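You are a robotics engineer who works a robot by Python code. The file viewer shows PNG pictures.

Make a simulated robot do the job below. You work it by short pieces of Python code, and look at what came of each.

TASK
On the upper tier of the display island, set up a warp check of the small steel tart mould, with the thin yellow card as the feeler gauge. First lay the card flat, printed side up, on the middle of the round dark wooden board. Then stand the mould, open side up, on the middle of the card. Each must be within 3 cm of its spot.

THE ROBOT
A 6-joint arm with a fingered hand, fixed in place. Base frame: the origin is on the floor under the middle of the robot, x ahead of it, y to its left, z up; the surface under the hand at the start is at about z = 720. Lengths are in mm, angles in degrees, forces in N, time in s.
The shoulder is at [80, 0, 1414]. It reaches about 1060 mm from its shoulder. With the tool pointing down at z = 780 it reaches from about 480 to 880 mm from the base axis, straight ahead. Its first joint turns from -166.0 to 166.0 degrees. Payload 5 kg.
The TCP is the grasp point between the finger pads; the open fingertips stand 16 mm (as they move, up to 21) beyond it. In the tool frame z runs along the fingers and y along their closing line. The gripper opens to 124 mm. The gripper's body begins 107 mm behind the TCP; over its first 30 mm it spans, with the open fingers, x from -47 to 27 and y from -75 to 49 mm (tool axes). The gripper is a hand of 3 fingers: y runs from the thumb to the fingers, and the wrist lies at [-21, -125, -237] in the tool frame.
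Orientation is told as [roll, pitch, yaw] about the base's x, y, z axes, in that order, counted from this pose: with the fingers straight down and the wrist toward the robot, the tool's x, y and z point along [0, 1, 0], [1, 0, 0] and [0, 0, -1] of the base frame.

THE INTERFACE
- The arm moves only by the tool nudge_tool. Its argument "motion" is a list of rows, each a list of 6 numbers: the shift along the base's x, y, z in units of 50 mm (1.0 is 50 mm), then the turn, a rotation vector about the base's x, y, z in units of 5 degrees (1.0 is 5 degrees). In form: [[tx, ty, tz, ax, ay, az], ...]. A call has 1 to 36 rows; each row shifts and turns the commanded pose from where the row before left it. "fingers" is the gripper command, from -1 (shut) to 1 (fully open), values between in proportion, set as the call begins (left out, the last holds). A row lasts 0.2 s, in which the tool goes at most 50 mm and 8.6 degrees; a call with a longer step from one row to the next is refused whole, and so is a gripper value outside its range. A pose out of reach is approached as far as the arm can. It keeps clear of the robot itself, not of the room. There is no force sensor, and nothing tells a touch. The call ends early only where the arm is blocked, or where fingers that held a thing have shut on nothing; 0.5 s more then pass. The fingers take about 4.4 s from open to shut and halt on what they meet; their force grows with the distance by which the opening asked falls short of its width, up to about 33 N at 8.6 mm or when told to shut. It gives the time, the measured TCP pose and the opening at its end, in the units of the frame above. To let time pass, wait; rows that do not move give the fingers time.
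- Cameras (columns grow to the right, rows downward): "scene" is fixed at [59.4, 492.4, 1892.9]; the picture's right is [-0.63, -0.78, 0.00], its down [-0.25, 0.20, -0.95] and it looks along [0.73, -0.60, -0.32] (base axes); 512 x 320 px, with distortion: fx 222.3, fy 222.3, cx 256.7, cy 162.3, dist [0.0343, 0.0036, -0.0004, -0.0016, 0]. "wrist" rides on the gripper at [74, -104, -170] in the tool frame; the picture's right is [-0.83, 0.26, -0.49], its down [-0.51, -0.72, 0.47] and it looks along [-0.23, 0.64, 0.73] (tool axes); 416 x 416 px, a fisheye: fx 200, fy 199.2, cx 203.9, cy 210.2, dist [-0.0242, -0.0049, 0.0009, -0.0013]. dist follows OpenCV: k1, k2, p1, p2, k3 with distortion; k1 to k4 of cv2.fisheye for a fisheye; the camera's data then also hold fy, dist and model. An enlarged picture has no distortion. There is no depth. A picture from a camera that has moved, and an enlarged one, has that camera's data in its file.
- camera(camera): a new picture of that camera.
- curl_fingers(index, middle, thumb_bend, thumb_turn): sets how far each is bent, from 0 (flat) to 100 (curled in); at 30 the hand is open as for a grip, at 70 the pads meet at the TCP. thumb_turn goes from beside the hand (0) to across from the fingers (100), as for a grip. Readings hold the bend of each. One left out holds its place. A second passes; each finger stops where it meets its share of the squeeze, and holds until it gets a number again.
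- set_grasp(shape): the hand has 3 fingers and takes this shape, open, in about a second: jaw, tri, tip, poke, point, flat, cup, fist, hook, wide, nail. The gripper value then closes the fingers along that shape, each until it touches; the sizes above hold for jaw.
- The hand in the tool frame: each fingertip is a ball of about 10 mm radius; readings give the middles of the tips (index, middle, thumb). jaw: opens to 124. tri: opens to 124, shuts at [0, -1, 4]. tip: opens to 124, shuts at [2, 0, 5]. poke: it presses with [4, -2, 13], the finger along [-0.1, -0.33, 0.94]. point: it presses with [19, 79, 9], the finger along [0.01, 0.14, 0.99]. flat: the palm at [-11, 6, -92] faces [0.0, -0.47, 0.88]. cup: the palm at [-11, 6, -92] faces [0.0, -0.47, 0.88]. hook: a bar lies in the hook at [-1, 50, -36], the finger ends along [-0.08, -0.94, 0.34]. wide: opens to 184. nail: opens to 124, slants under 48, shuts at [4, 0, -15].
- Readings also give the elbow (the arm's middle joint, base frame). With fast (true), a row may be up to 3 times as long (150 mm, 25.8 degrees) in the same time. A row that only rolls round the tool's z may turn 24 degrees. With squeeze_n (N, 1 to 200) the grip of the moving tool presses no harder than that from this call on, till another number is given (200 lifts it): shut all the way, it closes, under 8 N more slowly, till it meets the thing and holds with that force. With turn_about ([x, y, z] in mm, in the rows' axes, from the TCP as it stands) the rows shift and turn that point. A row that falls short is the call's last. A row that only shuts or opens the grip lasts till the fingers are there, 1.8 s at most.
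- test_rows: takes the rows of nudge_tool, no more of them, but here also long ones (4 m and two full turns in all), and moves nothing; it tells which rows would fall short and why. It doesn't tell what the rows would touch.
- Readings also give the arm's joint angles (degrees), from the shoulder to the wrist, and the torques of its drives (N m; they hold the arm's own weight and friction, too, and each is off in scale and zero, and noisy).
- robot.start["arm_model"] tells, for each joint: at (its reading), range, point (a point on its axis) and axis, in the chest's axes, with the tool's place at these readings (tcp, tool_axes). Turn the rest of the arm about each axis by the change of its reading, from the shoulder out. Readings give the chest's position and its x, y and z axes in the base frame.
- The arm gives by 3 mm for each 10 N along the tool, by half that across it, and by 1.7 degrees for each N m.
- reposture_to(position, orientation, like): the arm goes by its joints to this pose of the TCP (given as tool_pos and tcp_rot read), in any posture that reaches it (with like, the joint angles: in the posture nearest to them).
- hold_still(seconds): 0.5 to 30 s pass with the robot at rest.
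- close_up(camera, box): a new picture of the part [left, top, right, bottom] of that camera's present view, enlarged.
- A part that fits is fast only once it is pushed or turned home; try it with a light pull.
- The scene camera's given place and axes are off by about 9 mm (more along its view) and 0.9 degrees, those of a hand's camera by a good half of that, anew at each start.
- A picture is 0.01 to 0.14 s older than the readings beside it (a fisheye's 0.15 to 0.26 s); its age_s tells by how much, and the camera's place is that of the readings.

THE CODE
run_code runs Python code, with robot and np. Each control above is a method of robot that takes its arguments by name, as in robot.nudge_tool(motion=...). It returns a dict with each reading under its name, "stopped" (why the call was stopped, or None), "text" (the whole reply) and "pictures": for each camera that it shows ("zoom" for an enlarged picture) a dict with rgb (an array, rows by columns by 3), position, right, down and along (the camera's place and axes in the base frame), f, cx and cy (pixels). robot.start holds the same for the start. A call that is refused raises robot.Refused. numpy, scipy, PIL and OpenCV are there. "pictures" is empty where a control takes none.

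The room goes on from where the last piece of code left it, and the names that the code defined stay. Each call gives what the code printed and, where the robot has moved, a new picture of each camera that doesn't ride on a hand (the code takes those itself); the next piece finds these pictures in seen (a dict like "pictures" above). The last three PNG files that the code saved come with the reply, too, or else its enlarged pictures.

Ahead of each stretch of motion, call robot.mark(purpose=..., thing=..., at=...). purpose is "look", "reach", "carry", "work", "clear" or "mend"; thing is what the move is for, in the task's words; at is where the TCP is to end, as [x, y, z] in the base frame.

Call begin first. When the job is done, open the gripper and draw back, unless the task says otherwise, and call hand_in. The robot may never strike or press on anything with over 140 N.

Request:
begin()

```text
The code runs in /workdir/runs/start0.
t: 0.0
tool_pos: [738.9, -246.4, 1286.7]
tcp_rot: [0.0, 0.1, 0.0]
opening: 123.6
shape: jaw
bend: [30.0, 30.0, 30.0, 97.0]
fingertips: [[8.8, 70.8, 3.8], [-16.5, 71.7, 5.1], [-0.3, -72.5, 2.0]]
joint angles: [26.7, 58.3, 0.0, 90.8, 17.2, -114.1, -14.6]
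joint torques: [0.85, 31.86, 2.88, 6.41, 0.35, 1.48, 0.27]
elbow: [413.0, -166.5, 1229.8]
chest position: [0.5, -0.6, 1413.9]
chest axes: [[1.0, 0.0, 0.0], [0.0, 1.0, 0.0], [0.0, 0.0, 1.0]]
at 0 s; pictures: scene
```

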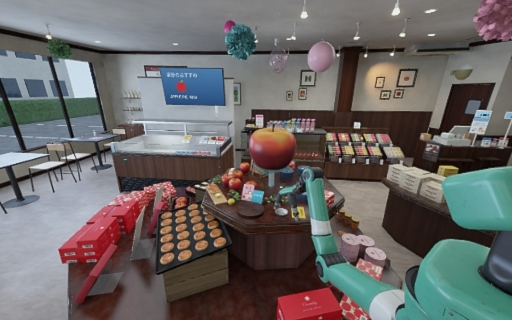

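```python
from PIL import Image
print(robot.start.keys())
print(robot.start['arm_model'])
print(robot.start['text'])
r=robot.close_up(camera='scene',box=[200,150,340,240])
Image.fromarray(r['pictures']['zoom']['rgb']).save('z1.png')
print({k:v for k,v in r['pictures']['zoom'].items() if k!='rgb'}, r['pictures']['zoom']['rgb'].shape)
r2=robot.close_up(camera='scene',box=[230,175,315,230])
Image.fromarray(r2['pictures']['zoom']['rgb']).save('z2.png')
w=robot.camera(camera='wrist')
Image.fromarray(w['pictures']['wrist']['rgb']).resize((832,832),Image.LANCZOS).save('w0.png')
print({k:v for k,v in w['pictures']['wrist'].items() if k!='rgb'})
```

```text
dict_keys(['stopped', 'text', 't', 'tool_pos', 'tcp_rot', 'opening', 'shape', 'bend', 'fingertips', 'joint angles', 'joint torques', 'elbow', 'chest position', 'chest axes', 'pictures', 'arm_model'])
{'at': [26.66, 58.33, 0.0, 90.77, 17.23, -114.13, -14.61], 'range': [[-164.0, 164.0], [-66.0, 124.0], [0.0, 0.0], [2.0, 147.0], [-164.0, 164.0], [-115.0, 55.0], [-172.0, 172.0]], 'point': [[79.9, 0.1, 106.9], [79.9, 0.1, 0.2], [174.6, -47.5, -65.2], [414.2, -167.8, -183.9], [498.6, -210.2, -103.2], [613.4, -267.8, 111.5], [655.6, -267.8, 55.6]], 'axis': [[0.0, 0.0, -1.0], [-0.4487, -0.8937, 0.0], [0.0, 0.0, 0.0], [-0.4487, -0.8937, 0.0], [0.4588, -0.2304, 0.8581], [-0.2015, -0.9676, -0.1521], [0.6022, 0.0001, -0.7984]], 'slides': [False, False, False, False, False, False, False], 'tcp': [738.4, -246.4, -125.9], 'tool_axes': [[0.0001, 1.0, 0.0002], [1.0, -0.0001, 0.0004], [0.0004, 0.0002, -1.0]]}
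t: 0.0
tool_pos: [738.9, -246.4, 1286.7]
tcp_rot: [0.0, 0.1, 0.0]
opening: 123.6
shape: jaw
bend: [30.0, 30.0, 30.0, 97.0]
fingertips: [[8.8, 70.8, 3.8], [-16.5, 71.7, 5.1], [-0.3, -72.5, 2.0]]
joint angles: [26.7, 58.3, 0.0, 90.8, 17.2, -114.1, -14.6]
joint torques: [0.85, 31.86, 2.88, 6.41, 0.35, 1.48, 0.27]
elbow: [413.0, -166.5, 1229.8]
chest position: [0.5, -0.6, 1413.9]
chest axes: [[1.0, 0.0, 0.0], [0.0, 1.0, 0.0], [0.0, 0.0, 1.0]]
{'position': array([  59.4,  492.4, 1892.9]), 'right': array([-0.6316, -0.7753,  0.    ]), 'down': array([-0.2484,  0.2024, -0.9473]), 'along': array([ 0.7344, -0.5983, -0.3205]), 'f': 792.9, 'cx': 208.5, 'cy': 43.9, 'age_s': 0.027} (320, 512, 3)
{'position': array([ 633.7, -173.6, 1458.3]), 'right': array([ 0.2611, -0.8304,  0.4922]), 'down': array([-0.7221, -0.5063, -0.4713]), 'along': array([ 0.6405, -0.2324, -0.732 ]), 'f': 200.0, 'cx': 203.9, 'cy': 210.2, 'fy': 199.2, 'dist': array([-0.0242, -0.0049,  0.0009, -0.0013]), 'model': 'fisheye', 'age_s': 0.227}
at 0 s; pictures: z1.png, z2.png, w0.png
```

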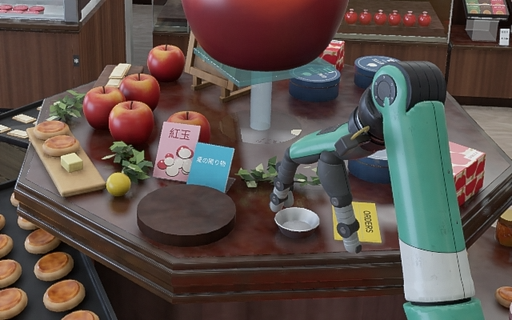

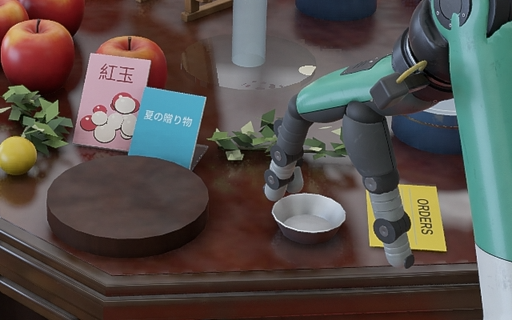

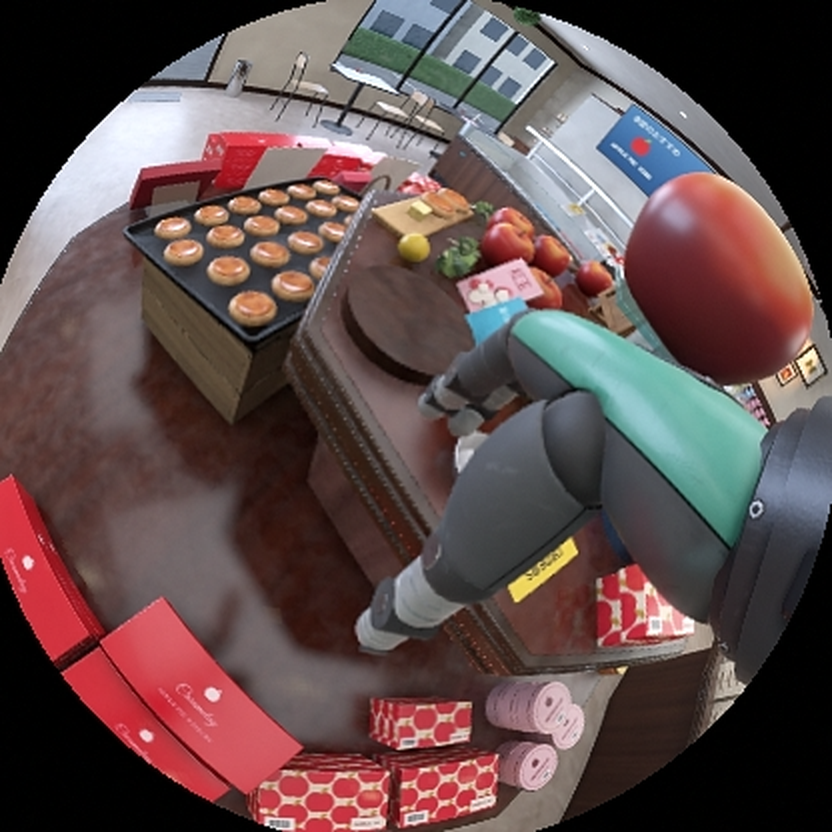

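```python
import cv2, pickle
def zoom(cam,box,name,scale=2):
    r=robot.close_up(camera=cam,box=box)
    p=r['pictures']['zoom']
    im=Image.fromarray(p['rgb']); im=im.resize((im.width*scale,im.height*scale),Image.LANCZOS); im.save(name)
    p=dict(p); p['scale']=scale
    print(name,{k:v for k,v in p.items() if k!='rgb'},p['rgb'].shape)
    return p
def ray(p,u,v):
    s=p.get('scale',1)
    u=(u+0.5)/s-0.5; v=(v+0.5)/s-0.5
    if p.get('model')=='fisheye':
        K=np.array([[p['f'],0,p['cx']],[0,p['fy'],p['cy']],[0,0,1]])
        x=(u-p['cx'])/p['f']; y=(v-p['cy'])/p['fy']; td=np.hypot(x,y); t=td
        k=p['dist']
        for i in range(30):
            t=td/(1+k[0]*t**2+k[1]*t**4+k[2]*t**6+k[3]*t**8)
        d=np.sin(t)*(x/td*p['right']+y/td*p['down'])+np.cos(t)*p['along']
    else:
        x=(u-p['cx'])/p['f']; y=(v-p['cy'])/p.get('fy',p['f'])
        d=x*p['right']+y*p['down']+p['along']
    return np.array(p['position']),d/np.linalg.norm(d)
def onz(p,u,v,z):
    o,d=ray(p,u,v); return o+d*(z-o[2])/d[2]
def tri(*rays):
    A=np.zeros((3,3));b=np.zeros(3)
    for o,d in rays:
        M=np.eye(3)-np.outer(d,d);A+=M;b+=M@o
    x=np.linalg.solve(A,b)
    return x,[np.linalg.norm(np.cross(x-o,d)) for o,d in rays]
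s_card=zoom('scene',[270,195,318,228],'a.png')
w_card=zoom('wrist',[225,245,315,335],'b.png')
w_board=zoom('wrist',[140,100,270,230],'c.png')
```

```text
a.png {'position': array([  59.4,  492.4, 1892.9]), 'right': array([-0.6316, -0.7753,  0.    ]), 'down': array([-0.2484,  0.2024, -0.9473]), 'along': array([ 0.7344, -0.5983, -0.3205]), 'f': 2160.6, 'cx': -106.2, 'cy': -317.0, 'age_s': 0.027, 'scale': 2} (320, 512, 3)
b.png {'position': array([ 633.7, -173.6, 1458.3]), 'right': array([ 0.2611, -0.8304,  0.4922]), 'down': array([-0.7221, -0.5063, -0.4713]), 'along': array([ 0.6405, -0.2324, -0.732 ]), 'f': 609.8, 'cx': -57.2, 'cy': -108.5, 'age_s': 0.227, 'scale': 2} (416, 416, 3)
c.png {'position': array([ 633.7, -173.6, 1458.3]), 'right': array([ 0.2611, -0.8304,  0.4922]), 'down': array([-0.7221, -0.5063, -0.4713]), 'along': array([ 0.6405, -0.2324, -0.732 ]), 'f': 541.6, 'cx': 203.9, 'cy': 357.0, 'age_s': 0.227, 'scale': 2} (416, 416, 3)
at 0 s; pictures: a.png, b.png, c.png
```

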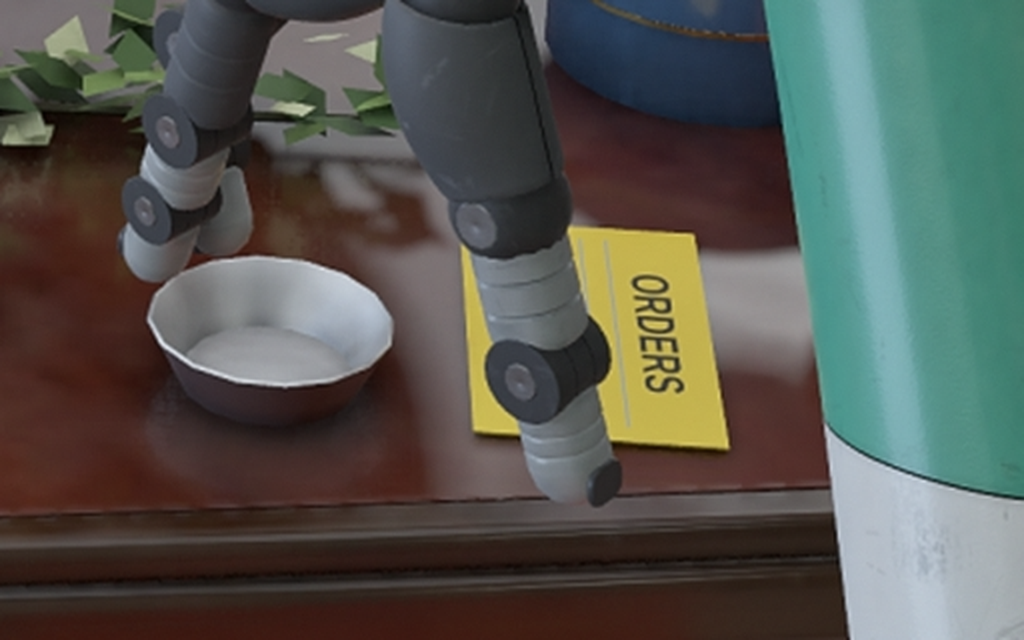

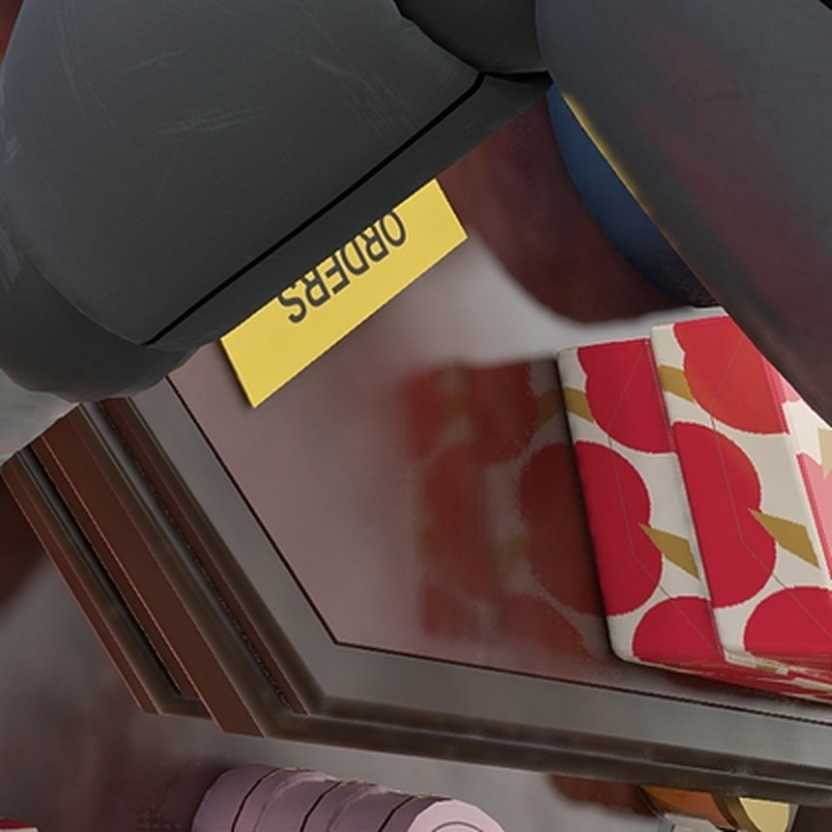

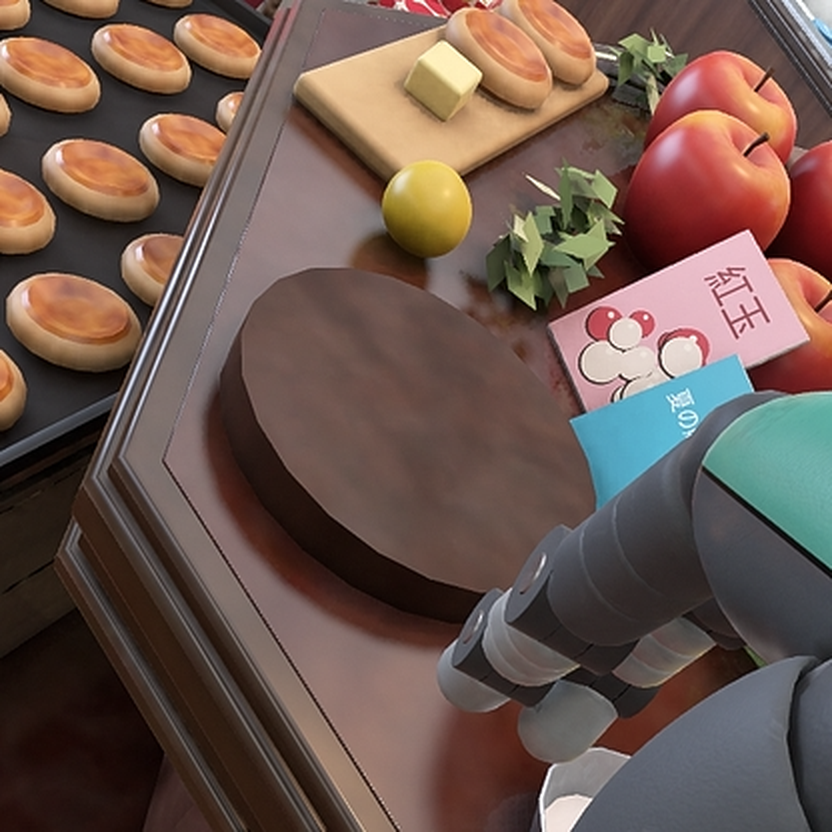

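```python
s_board=zoom('scene',[222,180,282,230],'a.png')
s_wide=zoom('scene',[200,160,340,248],'b.png')
print(tri(ray(s_card,695,233),ray(w_card,467,236)))
print(tri(ray(s_card,730,447),ray(w_card,254,407)))
w_edge=zoom('wrist',[130,160,260,290],'c.png')
```

```text
a.png {'position': array([  59.4,  492.4, 1892.9]), 'right': array([-0.6316, -0.7753,  0.    ]), 'down': array([-0.2484,  0.2024, -0.9473]), 'along': array([ 0.7344, -0.5983, -0.3205]), 'f': 1427.7, 'cx': 285.7, 'cy': -113.8, 'age_s': 0.027, 'scale': 2} (320, 512, 3)
b.png {'position': array([  59.4,  492.4, 1892.9]), 'right': array([-0.6316, -0.7753,  0.    ]), 'down': array([-0.2484,  0.2024, -0.9473]), 'along': array([ 0.7344, -0.5983, -0.3205]), 'f': 811.7, 'cx': 207.3, 'cy': 8.4, 'age_s': 0.027, 'scale': 2} (320, 512, 3)
(array([ 859.97479928, -548.90699045, 1152.12882972]), [np.float64(2.7667974672458016), np.float64(2.766797467246097)])
(array([ 757.07489825, -439.42110113, 1165.81566622]), [np.float64(2.399258183934218), np.float64(2.3992581839343745)])
c.png {'position': array([ 633.7, -173.6, 1458.3]), 'right': array([ 0.2611, -0.8304,  0.4922]), 'down': array([-0.7221, -0.5063, -0.4713]), 'along': array([ 0.6405, -0.2324, -0.732 ]), 'f': 575.8, 'cx': 238.7, 'cy': 156.7, 'age_s': 0.227, 'scale': 2} (416, 416, 3)
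at 0 s; pictures: a.png, b.png, c.png
```

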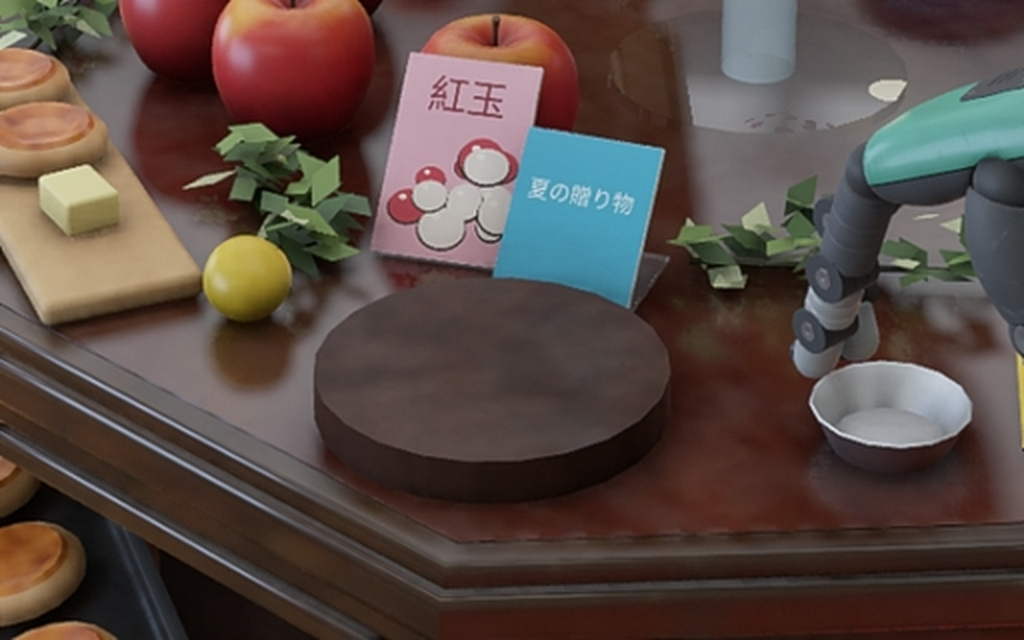

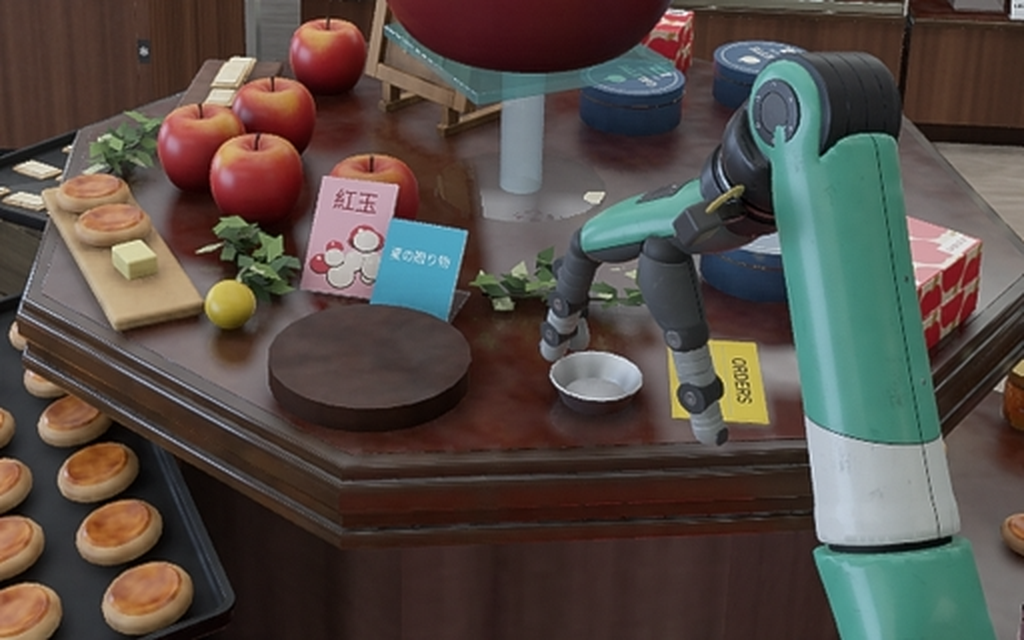

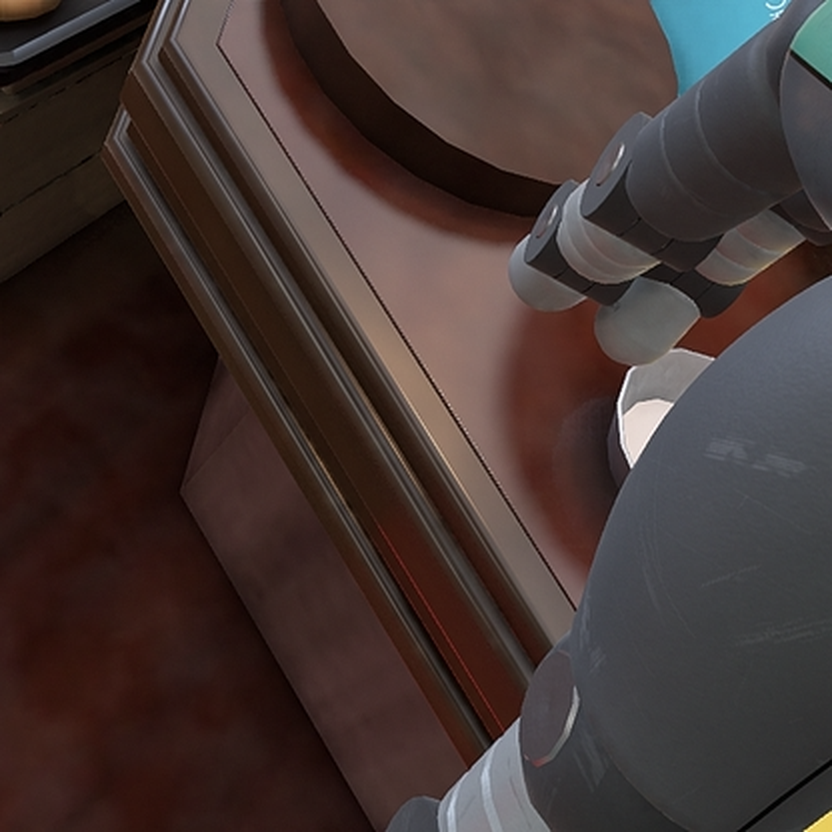

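```python
pairs={'pinkTR':((543,68),(808,338)),'pinkTL':((410,53),(750,231)),'pinkBL':((371,249),(548,324)),'blueTL':((530,127),(739,355)),'lemon':((247,278),(427,208)),'corner':((457,541),(165,461)),'cut':((50,323),(296,100))}
for k,(a,b) in pairs.items():
    x,e=tri(ray(s_board,*a),ray(w_board,*b)); print(k,x.round(1),np.round(e,1))
def proj(p,X):
    d=np.array(X,float)-p['position']; x,y,z=d@p['right'],d@p['down'],d@p['along']
    if p.get('model')=='fisheye':
        r=np.hypot(x,y); t=np.arctan2(r,z); k=p['dist']; td=t*(1+k[0]*t**2+k[1]*t**4+k[2]*t**6+k[3]*t**8)
        u=p['f']*td*x/r+p['cx']; v=p['fy']*td*y/r+p['cy']
    else:
        u=p['f']*x/z+p['cx']; v=p.get('fy',p['f'])*y/z+p['cy']
    s=p.get('scale',1)
    return np.array([(u+.5)*s-.5,(v+.5)*s-.5])
from scipy.spatial.transform import Rotation as Rot
R0=np.array([[0,1,0],[1,0,0],[0,0,-1]],float).T
def Rtool(rpy): return Rot.from_euler('xyz',rpy,degrees=True).as_matrix()@R0
st=robot.start
for t in st['fingertips']:
    X=np.array(st['tool_pos'])+Rtool(st['tcp_rot'])@np.array(t)
    print(X,proj(s_card,X),proj(w_board,X),proj(w_edge,X))
for z in (1150,1160,1170):
    print(z,[onz(s_card,*q,z).round(0)[:2] for q in [(695,233),(730,447),(474,431),(459,225)]],[onz(w_card,*q,z).round(0)[:2] for q in [(467,236),(254,407),(337,642),(170,378)]], onz(w_board,165,461,z).round(0), onz(s_board,457,541,z).round(0))
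```

```text
pinkTR [1122.5 -353.8 1268.9] [2. 2.]
pinkTL [1189.  -316.7 1265.2] [1.6 1.6]
pinkBL [1147.1 -260.  1185.8] [1.2 1.2]
blueTL [1101.3 -328.6 1251.9] [0.8 0.8]
lemon [1138.3 -178.9 1201. ] [1. 1.]
corner [ 922.1 -145.7 1176.9] [0.1 0.1]
cut [1191.6  -97.3 1179.9] [2.5 2.5]
[ 809.69325992 -237.6        1282.77643654] [124.36809566 256.96481002] [462.04003524 663.92168018] [535.03351604 260.12784979]
[ 810.59098962 -262.9        1281.47486772] [188.44182861 230.12033054] [545.22776318 717.85988691] [623.47423567 317.47205111]
[ 666.39661977 -246.7        1284.82653935] [544.88072821 466.50848921] [ 302.25926651 1339.52891309] [365.16319361 978.3971347 ]
1150 [array([ 863., -556.]), array([ 772., -463.]), array([ 828., -408.]), array([ 917., -498.])] [array([ 862., -548.]), array([ 765., -451.]), array([ 714., -487.]), array([ 761., -418.])] [ 950. -143. 1150.] [ 954. -170. 1150.]
1160 [array([ 852., -542.]), array([ 762., -450.]), array([ 818., -396.]), array([ 905., -485.])] [array([ 854., -535.]), array([ 760., -442.]), array([ 711., -477.]), array([ 757., -410.])] [ 940. -144. 1160.] [ 942. -161. 1160.]
1170 [array([ 841., -528.]), array([ 753., -437.]), array([ 807., -384.]), array([ 894., -472.])] [array([ 847., -523.]), array([ 756., -433.]), array([ 708., -466.]), array([ 753., -402.])] [ 929. -145. 1170.] [ 930. -152. 1170.]
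at 0 s; pictures: none, as the robot has not moved
```

```python
w_f=zoom('wrist',[200,175,255,230],'a.png')
w_t=zoom('wrist',[168,275,228,335],'b.png')
s_c=zoom('scene',[232,212,268,242],'c.png')
for t in st['fingertips']:
    X=np.array(st['tool_pos'])+Rtool(st['tcp_rot'])@np.array(t)
    print(proj(w_f,X),proj(w_t,X))
for z in (1190,1200,1210):
    P=np.array([onz(s_board,*q,z)[:2] for q in [(316,358),(360,308),(445,280),(540,282),(625,308),(668,350),(668,385),(640,420),(560,455),(480,461),(400,450),(330,405)]])
    A=np.c_[2*P,np.ones(len(P))];s=np.linalg.lstsq(A,(P**2).sum(1),rcond=None)[0]
    P2=np.array([onz(w_board,*q,z)[:2] for q in [(243,330),(262,292),(312,268),(380,274),(450,305),(510,355),(560,413),(255,410),(290,468),(350,530),(420,572),(470,590)]])
    A=np.c_[2*P2,np.ones(len(P2))];s2=np.linalg.lstsq(A,(P2**2).sum(1),rcond=None)[0]
    print(z,s[:2],np.sqrt(s[2]+s[0]**2+s[1]**2),s2[:2],np.sqrt(s2[2]+s2[0]**2+s2[1]**2))
```

```text
a.png {'position': array([ 633.7, -173.6, 1458.3]), 'right': array([ 0.2611, -0.8304,  0.4922]), 'down': array([-0.7221, -0.5063, -0.4713]), 'along': array([ 0.6405, -0.2324, -0.732 ]), 'f': 1460.6, 'cx': 28.7, 'cy': 267.0, 'age_s': 0.227, 'scale': 2} (416, 416, 3)
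b.png {'position': array([ 633.7, -173.6, 1458.3]), 'right': array([ 0.2611, -0.8304,  0.4922]), 'down': array([-0.7221, -0.5063, -0.4713]), 'along': array([ 0.6405, -0.2324, -0.732 ]), 'f': 1024.3, 'cx': 244.2, 'cy': -346.8, 'age_s': 0.227, 'scale': 2} (416, 416, 3)
c.png {'position': array([  59.4,  492.4, 1892.9]), 'right': array([-0.6316, -0.7753,  0.    ]), 'down': array([-0.2484,  0.2024, -0.9473]), 'along': array([ 0.7344, -0.5983, -0.3205]), 'f': 2387.1, 'cx': 327.3, 'cy': -532.6, 'age_s': 0.027, 'scale': 2} (320, 512, 3)
[202.82742885 398.09916188] [ 590.53574242 -788.75615397]
[427.17010876 543.56102441] [ 747.8643793  -686.74562008]
[-228.07321885 2220.09311383] [288.35065859 488.98477783]
1190 [1012.38541737 -235.22023078] 84.68941620767275 [1013.34927167 -223.68536179] 83.89505000892179
1200 [ 998.82750845 -224.86854162] 83.48455895617658 [ 999.19909382 -221.81859467] 80.76813796983262
1210 [ 985.26959954 -214.51685247] 82.27970170467637 [ 985.04891597 -219.95182755] 77.64122593075528
at 0 s; pictures: a.png, b.png, c.png
```

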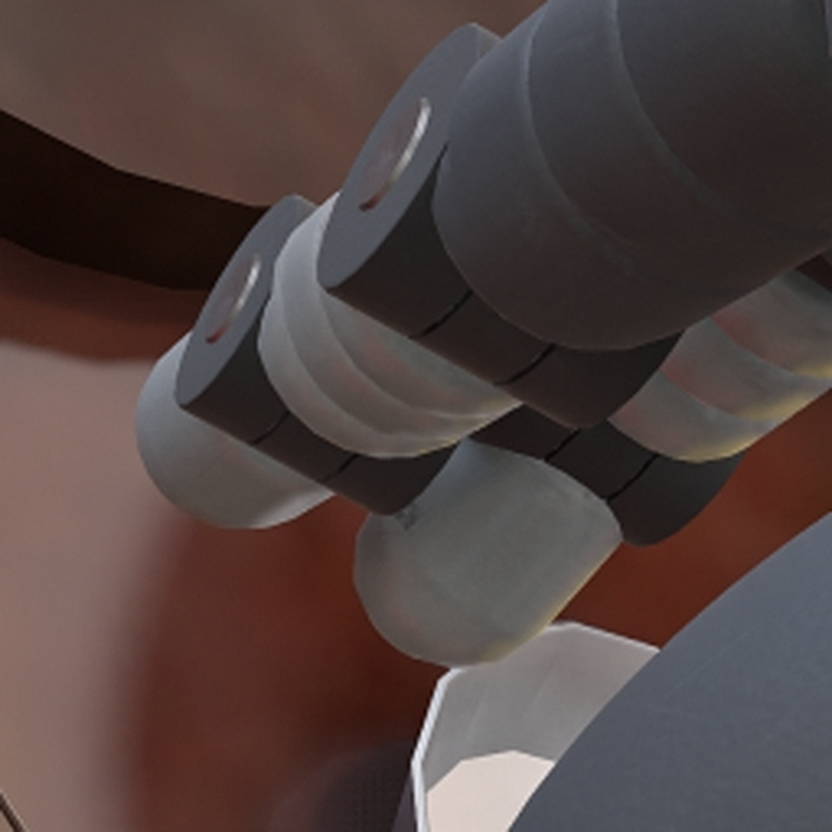

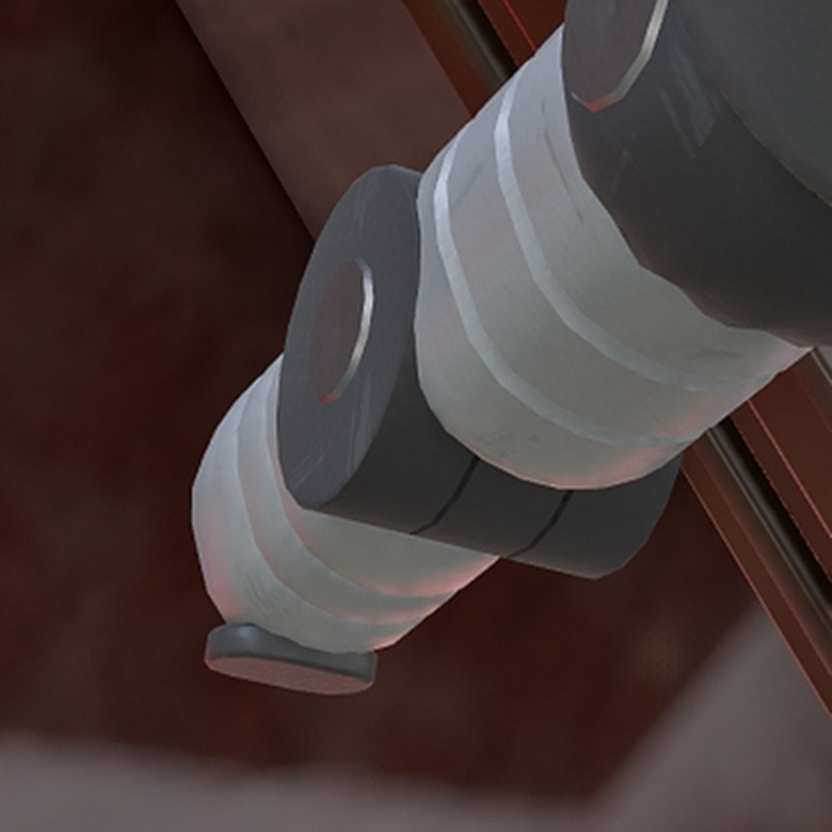

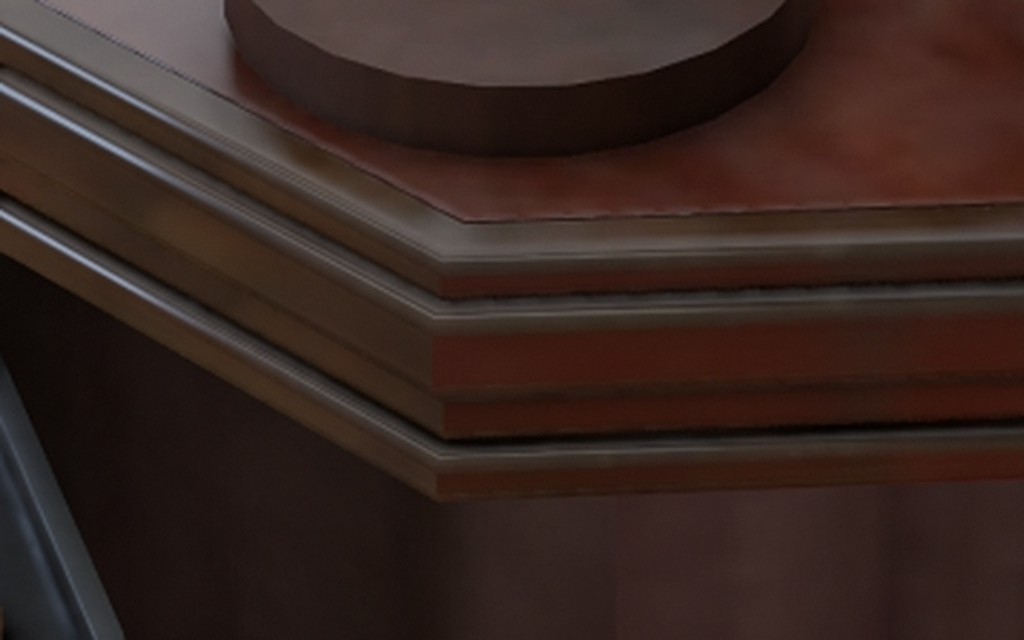

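```python
from scipy.optimize import least_squares
for p in (s_card,s_board,s_wide,s_c): p['cam']='s'
for p in (w_card,w_board,w_edge,w_f,w_t): p['cam']='w'
def corr(p,c):
    q=dict(p); R=np.c_[p['right'],p['down'],p['along']]
    R2=R@Rot.from_rotvec(np.radians(c[3:])).as_matrix()
    q['position']=p['position']+R@c[:3]; q['right'],q['down'],q['along']=R2.T
    return q
OBS=[] # (name,pic,uv,sigma_px)
for k,(a,b) in pairs.items():
    sg=4 if k in('cut',) else 1.5
    OBS+= [(k,s_board,a,sg),(k,w_board,b,sg)]
OBS+=[('cFR',s_card,(695,233),2),('cFR',w_card,(467,236),1.5),('cNR',s_card,(730,447),2),('cNR',w_card,(254,407),1.5),('corner',s_c,(466,223),3),('corner',w_edge,(218,46),1.5)]
KNOWN={}
for n,t in zip(('i0','m0','t0'),st['fingertips']):
    KNOWN[n]=np.array(st['tool_pos'])+Rtool(st['tcp_rot'])@np.array(t)
OBS+=[('i0',w_f,(242,424),10),('m0',w_f,(459,562),10),('t0',w_t,(322,518),20),('i0',s_card,(156,249),4),('m0',s_card,(220,224),4),('t0',s_card,(566,463),6)]
ONT={'cFR':1,'cNR':1,'corner':0}
def BA(verbose=True):
    names=sorted({o[0] for o in OBS}-set(KNOWN))
    X0=[tri(*[ray(o[1],*o[2]) for o in OBS if o[0]==n])[0] for n in names]
    x0=np.r_[np.zeros(12),1170,np.ravel(X0)]
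    def f(x):
        C={'s':x[:6],'w':x[6:12]}; P=dict(KNOWN); P.update({n:x[13+3*i:16+3*i] for i,n in enumerate(names)})
        r=[x[:6]/np.array([5,5,9,.55,.55,.55]),x[6:12]/np.array([3,3,5,.3,.3,.3])]
        for n,p,uv,sg in OBS: r.append((proj(corr(p,C[p['cam']]),P[n])-uv)/sg)
        r.append([(P[n][2]-x[12]-h)/0.3 for n,h in ONT.items() if n in P])
        return np.concatenate(r)
    s=least_squares(f,x0,loss='soft_l1'); x=s.x
    cov=np.linalg.inv(s.jac.T@s.jac); sd=np.sqrt(np.diag(cov))
    if verbose:
        print('scene',x[:6].round(2),'wrist',x[6:12].round(2),'z',x[12].round(1),'+-',sd[12].round(1),'cost',s.cost)
        for i,n in enumerate(names): print(n,x[13+3*i:16+3*i].round(1),sd[13+3*i:16+3*i].round(1))
        rr=s.fun[12:12+2*len(OBS)].reshape(-1,2)
        print([(o[0],o[1]['cam'],r.round(1).tolist()) for o,r in zip(OBS,rr) if np.abs(r).max()>1.5])
    return {'s':x[:6],'w':x[6:12]},x[12],{n:x[13+3*i:16+3*i] for i,n in enumerate(names)}
CC,ZT,PT=BA()
def cp(p): return corr(p,CC[p['cam']])
def circ(P):
    P=np.array(P)[:,:2];A=np.c_[2*P,np.ones(len(P))];s=np.linalg.lstsq(A,(P**2).sum(1),rcond=None)[0];R=np.sqrt(s[2]+s[0]**2+s[1]**2)
    return s[:2].round(1),R.round(1),np.std(np.linalg.norm(P-s[:2],axis=1)).round(2)
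bs=[(316,358),(360,308),(445,280),(540,282),(625,308),(668,350),(668,385),(640,420),(560,455),(480,461),(400,450),(330,405)]
bw=[(243,330),(262,292),(312,268),(380,274),(450,305),(510,355),(560,413),(255,410),(290,468),(350,530),(420,572),(470,590)]
for h in (18,22,26,30):
    print(h,circ([onz(cp(s_board),*q,ZT+h) for q in bs]),circ([onz(cp(w_board),*q,ZT+h) for q in bw]))
print('board h',[ (h,onz(cp(s_c),530,87,ZT+h).round(1)) for h in (20,22,24,26)],onz(cp(s_c),530,156,ZT))
card=[onz(cp(s_card),*q,ZT+1) for q in [(695,233),(730,447),(474,431),(459,225)]];print(np.round(card,1))
print([np.linalg.norm(card[i]-card[i-1]) for i in range(4)])
print([onz(cp(w_card),*q,ZT).round(1) for q in [(337,642),(170,378)]])
ms=[(148,317),(158,288),(210,262),(255,256),(325,268),(375,295),(393,327),(385,348),(340,378),(285,386),(215,377),(170,350)]
for h in (15,20,25): print('mould',h,circ([onz(cp(s_card),*q,ZT+h) for q in ms]))
print(circ([onz(cp(s_card),*q,ZT) for q in [(185,395),(215,415),(265,425),(320,418),(352,398)]]))
```

```text
scene [ 0.8   0.64 -2.61 -0.08 -0.51 -0.34] wrist [-2.46 -2.01 -0.14  0.03 -0.1   0.1 ] z 1170.1 +- 2.4 cost 5.061324494270339
blueTL [1124.1 -332.1 1240.4] [5.5 3.1 2.9]
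cFR [ 845.7 -517.2 1171. ] [2.8 3.9 2.5]
cNR [ 756.1 -427.6 1171.1] [1.9 3.  2.5]
corner [ 929.6 -141.2 1170. ] [2.7 1.3 2.4]
cut [1205.6  -91.6 1171.6] [7.1 2.6 4.2]
lemon [1153.5 -175.2 1192.3] [5.1 2.  3. ]
pinkBL [1166.5 -259.3 1174.5] [5.7 2.6 3.3]
pinkTL [1211.6 -318.1 1255.2] [6.2 3.1 2.9]
pinkTR [1147.  -358.5 1257.3] [5.8 3.4 2.9]
[]
18 (array([1015.9, -225.5]), np.float64(84.6), np.float64(0.9)) (array([1016.4, -220.2]), np.float64(84.4), np.float64(1.04))
22 (array([1010.4, -221.4]), np.float64(84.1), np.float64(0.9)) (array([1010.7, -219.5]), np.float64(83.1), np.float64(1.03))
26 (array([1005. , -217.3]), np.float64(83.7), np.float64(0.89)) (array([1005.1, -218.8]), np.float64(81.9), np.float64(1.01))
30 (array([ 999.5, -213.3]), np.float64(83.2), np.float64(0.89)) (array([ 999.4, -218. ]), np.float64(80.6), np.float64(1.0))
board h [(20, array([ 944.7, -174.3, 1190.1])), (22, array([ 942.2, -172.4, 1192.1])), (24, array([ 939.6, -170.5, 1194.1])), (26, array([ 937.1, -168.6, 1196.1]))] [ 943.10809073 -172.90306546 1170.05655309]
[[ 845.3 -517.1 1171.1]
 [ 756.3 -427.7 1171.1]
 [ 809.8 -373.9 1171.1]
 [ 896.7 -460.3 1171.1]]
[np.float64(76.61752434187223), np.float64(126.14994104817741), np.float64(75.88548906011567), np.float64(122.51207002724426)]
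[array([ 708.9, -461.7, 1170.1]), array([ 752.9, -398. , 1170.1])]
mould 15 (array([ 877.1, -353.4]), np.float64(37.6), np.float64(0.4))
mould 20 (array([ 871.3, -347.4]), np.float64(37.3), np.float64(0.39))
mould 25 (array([ 865.5, -341.4]), np.float64(37.0), np.float64(0.39))
(array([ 872.5, -347.7]), np.float64(28.3), np.float64(0.21))
at 0 s; pictures: none, as the robot has not moved
```

```python
w_c=zoom('wrist',[132,160,168,196],'a.png'); w_c['cam']='w'
am=st['arm_model']; Q0=np.array(am['at']); AX=np.array(am['axis']); PP=np.array(am['point']); CH=np.array([0,0,1413.5]); RG=np.array(am['range'])
def fk(q):
    R=np.eye(3); t=np.zeros(3); pts=[]
    for i in range(7):
        pts.append(R@PP[i]+t+CH)
        if i==2: continue
        Ri=Rot.from_rotvec(AX[i]/np.linalg.norm(AX[i])*np.radians(q[i]-Q0[i])).as_matrix()
        t=t+R@(PP[i]-Ri@PP[i]); R=R@Ri
    return R@np.array(am['tcp'])+t+CH, R@np.array(am['tool_axes']).T, pts
IDX=[0,1,3,4,5,6]
def ik(p,R,q0=None):
    q0=Q0.copy() if q0 is None else np.array(q0,float)
    lo=RG[IDX,0].copy(); lo[2]=11.7
    def f(x):
        q=q0.copy(); q[IDX]=x; P,Rr,_=fk(q)
        return np.r_[P-p,300*Rot.from_matrix(Rr@R.T).as_rotvec()]
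    s=least_squares(f,np.clip(q0[IDX],lo+.01,RG[IDX,1]-.01),bounds=(lo,RG[IDX,1])); q=q0.copy(); q[IDX]=s.x
    return q,np.linalg.norm(s.fun)
def RT(tilt,yaw,roll=0): return Rtool([roll,-tilt,yaw])
for name,p,R in [('slide',[810,-425,1220],RT(45,-40)),('slide60',[810,-425,1130],RT(60,-40)),('pinch',[740,-370,1171],RT(90,-40)),('pinch80',[740,-370,1171],RT(80,-40)),('lay',[930,-165,1195],RT(80,-35)),('lay70',[930,-165,1195],RT(70,-35)),('mould0',[872,-348,1186],RT(0,-30)),('put0',[1011,-220,1208],RT(0,-23)),('put10',[1011,-220,1208],RT(10,-20)),('put15',[1011,-220,1208],RT(15,-20)),('put20',[1011,-220,1208],RT(20,-20))]:
    q,e=ik(np.array(p),R); _,_,pts=fk(q); print(name,q.round(0),round(e,1),'elbow',pts[3].round(0),'wrist',pts[5].round(0))
```

```text
a.png {'position': array([ 633.7, -173.6, 1458.3]), 'right': array([ 0.2611, -0.8304,  0.4922]), 'down': array([-0.7221, -0.5063, -0.4713]), 'along': array([ 0.6405, -0.2324, -0.732 ]), 'f': 1551.9, 'cx': 648.8, 'cy': 474.1, 'age_s': 0.227, 'scale': 2} (416, 416, 3)
slide [ 28.  36.   0.  92. -16. -48.  13.] 0.0 elbow [ 324. -130. 1102.] wrist [ 600. -277. 1300.]
slide60 [ 28.  26.   0.  83. -46. -17.  43.] 0.0 elbow [ 272. -101. 1058.] wrist [ 591. -269. 1141.]
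pinch [ 27.  16.   0.  84.  21.  30. -27.] 0.0 elbow [ 214.  -68. 1025.] wrist [ 544. -234. 1046.]
pinch80 [ 26.  14.   0.  93.  49.  16. -54.] 0.0 elbow [ 204.  -61. 1021.] wrist [ 531. -222. 1089.]
lay [   3.   33.    0.   67. -124.  -34.  113.] 0.0 elbow [ 340.  -15. 1088.] wrist [ 708.  -36. 1113.]
lay70 [  3.  33.   0.  75. -94. -31.  84.] 0.0 elbow [ 338.  -12. 1086.] wrist [ 700.  -30. 1159.]
mould0 [ 24.  66.   0.  52.  -3. -81.   5.] 0.0 elbow [ 441. -163. 1284.] wrist [ 753. -304. 1423.]
put0 [ 13.  86.   0.  12.  -7. -57.  12.] 34.2 elbow [ 486.  -96. 1425.] wrist [ 845. -181. 1435.]
put10 [ 13.  85.   0.  12.  -6. -50.   9.] 3.4 elbow [ 485.  -97. 1416.] wrist [ 845. -183. 1419.]
put15 [ 13.  74.   0.  33.  -6. -55.   8.] 0.0 elbow [ 479.  -94. 1337.] wrist [ 833. -178. 1405.]
put20 [ 13.  68.   0.  43.  -7. -54.   8.] 0.0 elbow [ 469.  -91. 1294.] wrist [ 817. -172. 1388.]
at 0 s; pictures: a.png
```

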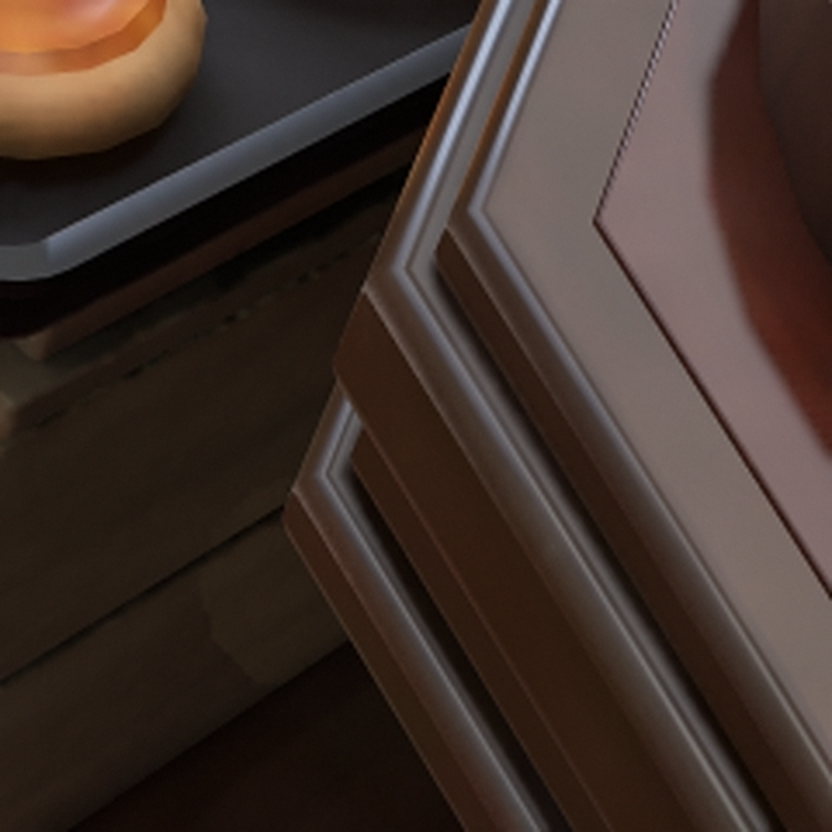

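```python
c0=onz(cp(w_c),596,222,ZT); c1=onz(cp(w_card),337,642,ZT)
e=(c1-c0);e/=np.linalg.norm(e); n=np.array([-e[1],e[0],0]); print(c0,c1,e,n,np.degrees(np.arctan2(n[1],n[0])))
c2=onz(cp(w_board),322,10,ZT); e2=(c2-c0)/np.linalg.norm(c2-c0); print(c2,np.degrees(np.arccos(e2@e)))
m=-(e+e2);m/=np.linalg.norm(m); mn=np.cross(m,[0,0,1])
for a,b in [((483,212),(446,252)),((449,220),(442,266)),((437,260),(442,298)),((366,285),(433,330)),((334,367),(433,390)),((350,460),(442,437)),((293,488),(437,470)),((284,520),(437,500))]:
    X,er=tri(ray(cp(w_c),*a),ray(cp(s_c),*b))
    o,d=ray(cp(w_c),*a); Y=o+d*((c0-o)@mn)/(d@mn)
    print('tri',round((X-c0)@n,1),round(X[2]-ZT,1),np.round(er,1),'mitre',round((Y-c0)@n,1),round(Y[2]-ZT,1))
B=np.array([1011,-220,ZT+21.5]); print((B-c0)@n,(B-c0)@np.array([e2[1],-e2[0],0]))
```

```text
[ 929.44324759 -140.75673017 1170.05655309] [ 708.86067907 -461.67982505 1170.05655309] [-0.56643804 -0.82410433  0.        ] [ 0.82410433 -0.56643804  0.        ] -34.502211225203624
[1310.32591896  -68.77183429 1170.05655309] 135.2045885489938
tri -13.6 -0.1 [0.4 0.4] mitre -13.1 -1.5
tri -17.2 -2.0 [0.5 0.5] mitre -16.4 -3.9
tri -15.7 -11.9 [0.3 0.3] mitre -15.7 -11.6
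tri -22.8 -17.2 [0.3 0.3] mitre -22.3 -18.2
tri -21.8 -35.7 [0.2 0.2] mitre -22.0 -35.2
tri -14.7 -55.6 [0.1 0.1] mitre -15.3 -54.5
tri -20.9 -61.4 [0.2 0.2] mitre -20.6 -62.2
tri -19.5 -71.3 [0.4 0.4] mitre -20.0 -69.7
112.0976752979696 93.01053173078002
at 0 s; pictures: none, as the robot has not moved
```

```python
from scipy.spatial.transform import Slerp
from scipy.interpolate import PchipInterpolator
last=robot.start
CMD=[np.array(last['tool_pos'],float),Rtool([0,0,0])]
def show(r):
    print({k:r[k] for k in ('t','tool_pos','tcp_rot','opening','bend','fingertips','joint angles','joint torques','stopped')})
def rows_from(poses):
    p,R=CMD; rows=[]
    for P,Q in poses:
        rows.append(np.r_[(P-p)/50,np.degrees(Rot.from_matrix(Q@R.T).as_rotvec())/5].tolist()); p,R=P,Q
    return rows
def run(poses,**kw):
    global last
    rows=rows_from(poses)
    last=robot.nudge_tool(motion=rows,**kw); CMD[0],CMD[1]=np.array(poses[-1][0]),poses[-1][1]
    show(last); print('cmd',CMD[0].round(1),'err',(np.array(last['tool_pos'])-CMD[0]).round(1),np.degrees(Rot.from_matrix(Rtool(last['tcp_rot'])@CMD[1].T).as_rotvec()).round(2))
    return last
def ease(N):
    t=np.arange(1,N+1)/N; return 0.5*t+0.5*(3*t**2-2*t**3)
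def line(P,R,N):
    p0,Ra=CMD; sl=Slerp([0,1],Rot.from_matrix([Ra,R]))
    return [(p0+(np.array(P)-p0)*u,sl(min(u,1)).as_matrix()) for u in ease(N)]
def tips(r=None):
    r=r or last; return np.array(r['tool_pos'])+np.array(r['fingertips'])@Rtool(r['tcp_rot']).T
def S(X): return (np.array(X)-c0)@n
def totool(X,r): return Rtool(r['tcp_rot']).T@(X-np.array(r['tool_pos']))
for nm,a,pw,b in [('thumb d',(520,382),w_t,(342,330)),('thumb p',(478,225),w_t,(615,30)),('idx d',(146,210),w_f,(233,298)),('idx p',(169,132),w_f,(396,153))]:
    X,er=tri(ray(cp(s_card),*a),ray(cp(pw),*b)); print(nm,totool(X,st).round(1),np.round(er,1))
cc=(card[0]+card[2])/2
ft=np.array(st['fingertips']); fm=ft[:2].mean(0)
Rs=Rot.from_euler('z',-32,degrees=True).as_matrix()@Rot.from_euler('x',-1.8,degrees=True).as_matrix()@RT(25,0)
print((ft@Rs.T).round(1))
contact=cc-7*n
hover=contact+[0,0,10+25]-Rs@fm
print(cc,hover,[ (S(hover+Rs@t).round(1),(hover+Rs@t)[2].round(1)) for t in ft])
poses=line(hover,Rs,9)
print(robot.test_rows(motion=rows_from(poses))['text'])
```

```text
thumb d [ 13.4 -65.7 -22.7] [0.3 0.3]
thumb p [ 19.4 -54.6 -63.9] [0.5 0.5]
idx d [ 19.6  63.4 -15.4] [0. 0.]
idx p [ 22.   53.3 -44.4] [0.3 0.3]
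[[ 60.9 -26.7  26.2]
 [ 48.6 -48.9  26.2]
 [-55.7  33.3 -32.4]]
[ 827.52303003 -445.47441176 1171.05655309] [ 767.00229652 -403.72481797 1179.87000833] [(np.float64(80.4), np.float64(1206.1)), (np.float64(82.8), np.float64(1206.1)), (np.float64(-49.7), np.float64(1147.4))]
every row is in reach
fingertips at the last pose, as now bent (base frame): [[828.0, -430.0, 1207.0], [816.0, -452.0, 1207.0], [711.0, -370.0, 1149.0]]
at 0 s; pictures: scene
```

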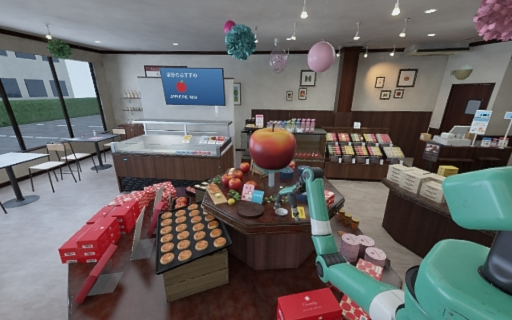

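```python
robot.mark(purpose='reach',thing='thin yellow card',at=(hover-[0,0,26]).round(0).tolist())
r1=run(poses)
w=robot.camera(camera='wrist'); W1=dict(w['pictures']['wrist']); W1['scale']=2; W1['cam']='w'
Image.fromarray(W1['rgb']).resize((832,832),Image.LANCZOS).save('a.png')
s2=zoom('scene',[270,195,318,228],'b.png'); s2['cam']='s'
print([proj(cp(W1),X)/2 for X in card+[c0,c1]])
```

```text
{'t': 2.3, 'tool_pos': [767.3, -402.6, 1180.3], 'tcp_rot': [-2.0, -24.9, -31.1], 'opening': 123.7, 'bend': [30.0, 30.0, 30.0, 97.0], 'fingertips': [[8.8, 70.8, 3.8], [-16.5, 71.7, 5.1], [-0.3, -72.5, 2.0]], 'joint angles': [31.3, 38.9, 0.0, 95.3, -1.6, -72.4, -0.9], 'joint torques': [0.18, 29.43, 2.96, 8.68, 0.04, 1.95, 0.33], 'stopped': None}
cmd [ 767.  -403.7 1179.9] err [0.3 1.1 0.4] [0.03 0.08 0.05]
b.png {'position': array([  59.4,  492.4, 1892.9]), 'right': array([-0.6316, -0.7753,  0.    ]), 'down': array([-0.2484,  0.2024, -0.9473]), 'along': array([ 0.7344, -0.5983, -0.3205]), 'f': 2160.6, 'cx': -106.2, 'cy': -317.0, 'age_s': 0.029, 'scale': 2} (320, 512, 3)
[array([234.35896537, 223.52556214]), array([225.63973613, 265.07974384]), array([172.75988948, 225.0166198 ]), array([198.66152672, 196.3748002 ]), array([ 10.4155093 , 124.01719092]), array([260.34029931, 295.61448456])]
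at 2 s; pictures: scene, a.png, b.png
```

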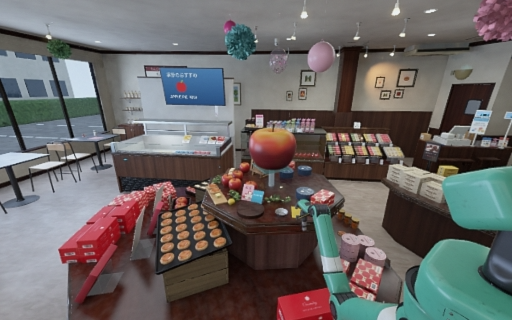

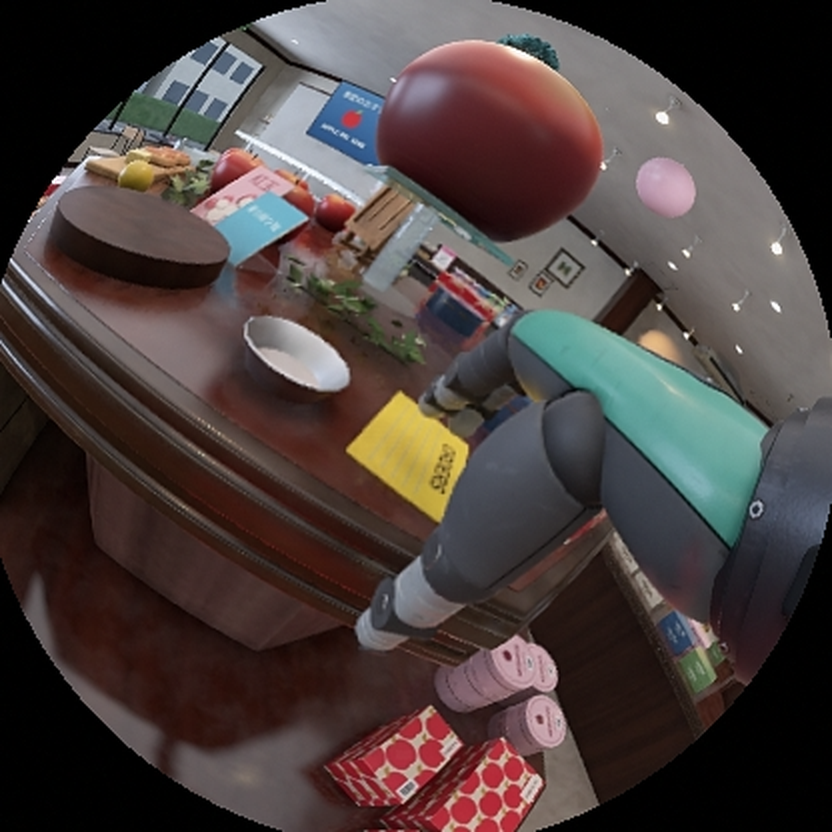

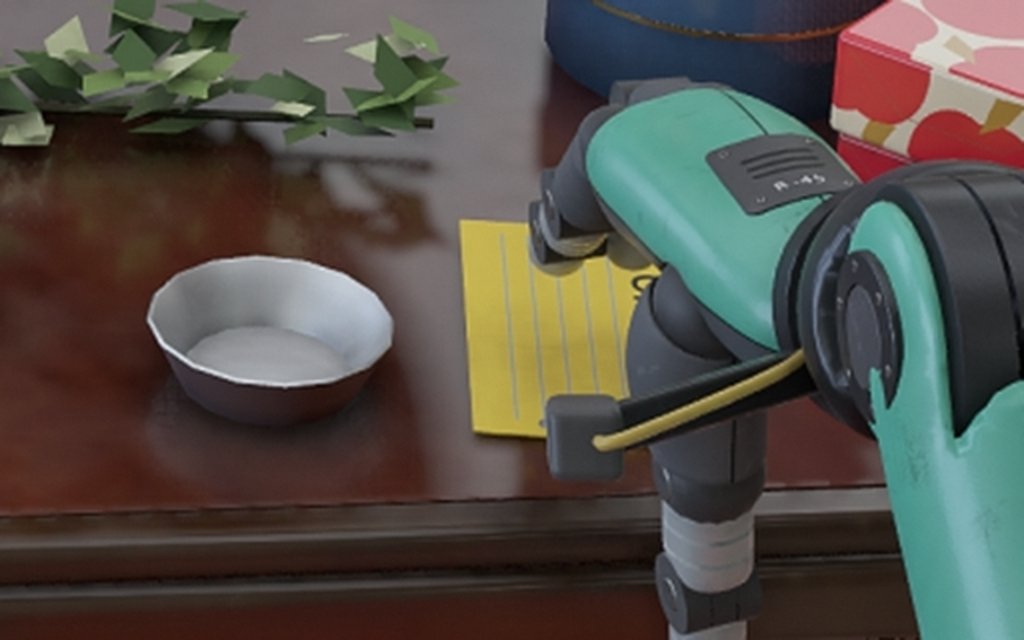

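```python
w1a=zoom('wrist',[165,188,245,268],'a.png'); w1a['cam']='w'
w1b=zoom('wrist',[40,60,165,160],'b.png'); w1b['cam']='w'
w1c=zoom('wrist',[113,145,183,215],'c.png'); w1c['cam']='w'
```

```text
a.png {'position': array([ 666.4, -248.3, 1287.7]), 'right': array([-0.405 , -0.7038,  0.5837]), 'down': array([-0.6669, -0.2093, -0.7152]), 'along': array([ 0.6255, -0.6789, -0.3846]), 'f': 993.2, 'cx': 202.2, 'cy': 113.3, 'age_s': 0.229, 'scale': 2} (416, 416, 3)
b.png {'position': array([ 666.4, -248.3, 1287.7]), 'right': array([-0.405 , -0.7038,  0.5837]), 'down': array([-0.6669, -0.2093, -0.7152]), 'along': array([ 0.6255, -0.6789, -0.3846]), 'f': 214.1, 'cx': 459.1, 'cy': 459.1, 'age_s': 0.229, 'scale': 2} (416, 416, 3)
c.png {'position': array([ 666.4, -248.3, 1287.7]), 'right': array([-0.405 , -0.7038,  0.5837]), 'down': array([-0.6669, -0.2093, -0.7152]), 'along': array([ 0.6255, -0.6789, -0.3846]), 'f': 1017.6, 'cx': 522.9, 'cy': 382.7, 'age_s': 0.229, 'scale': 2} (416, 416, 3)
at 2 s; pictures: a.png, b.png, c.png
```

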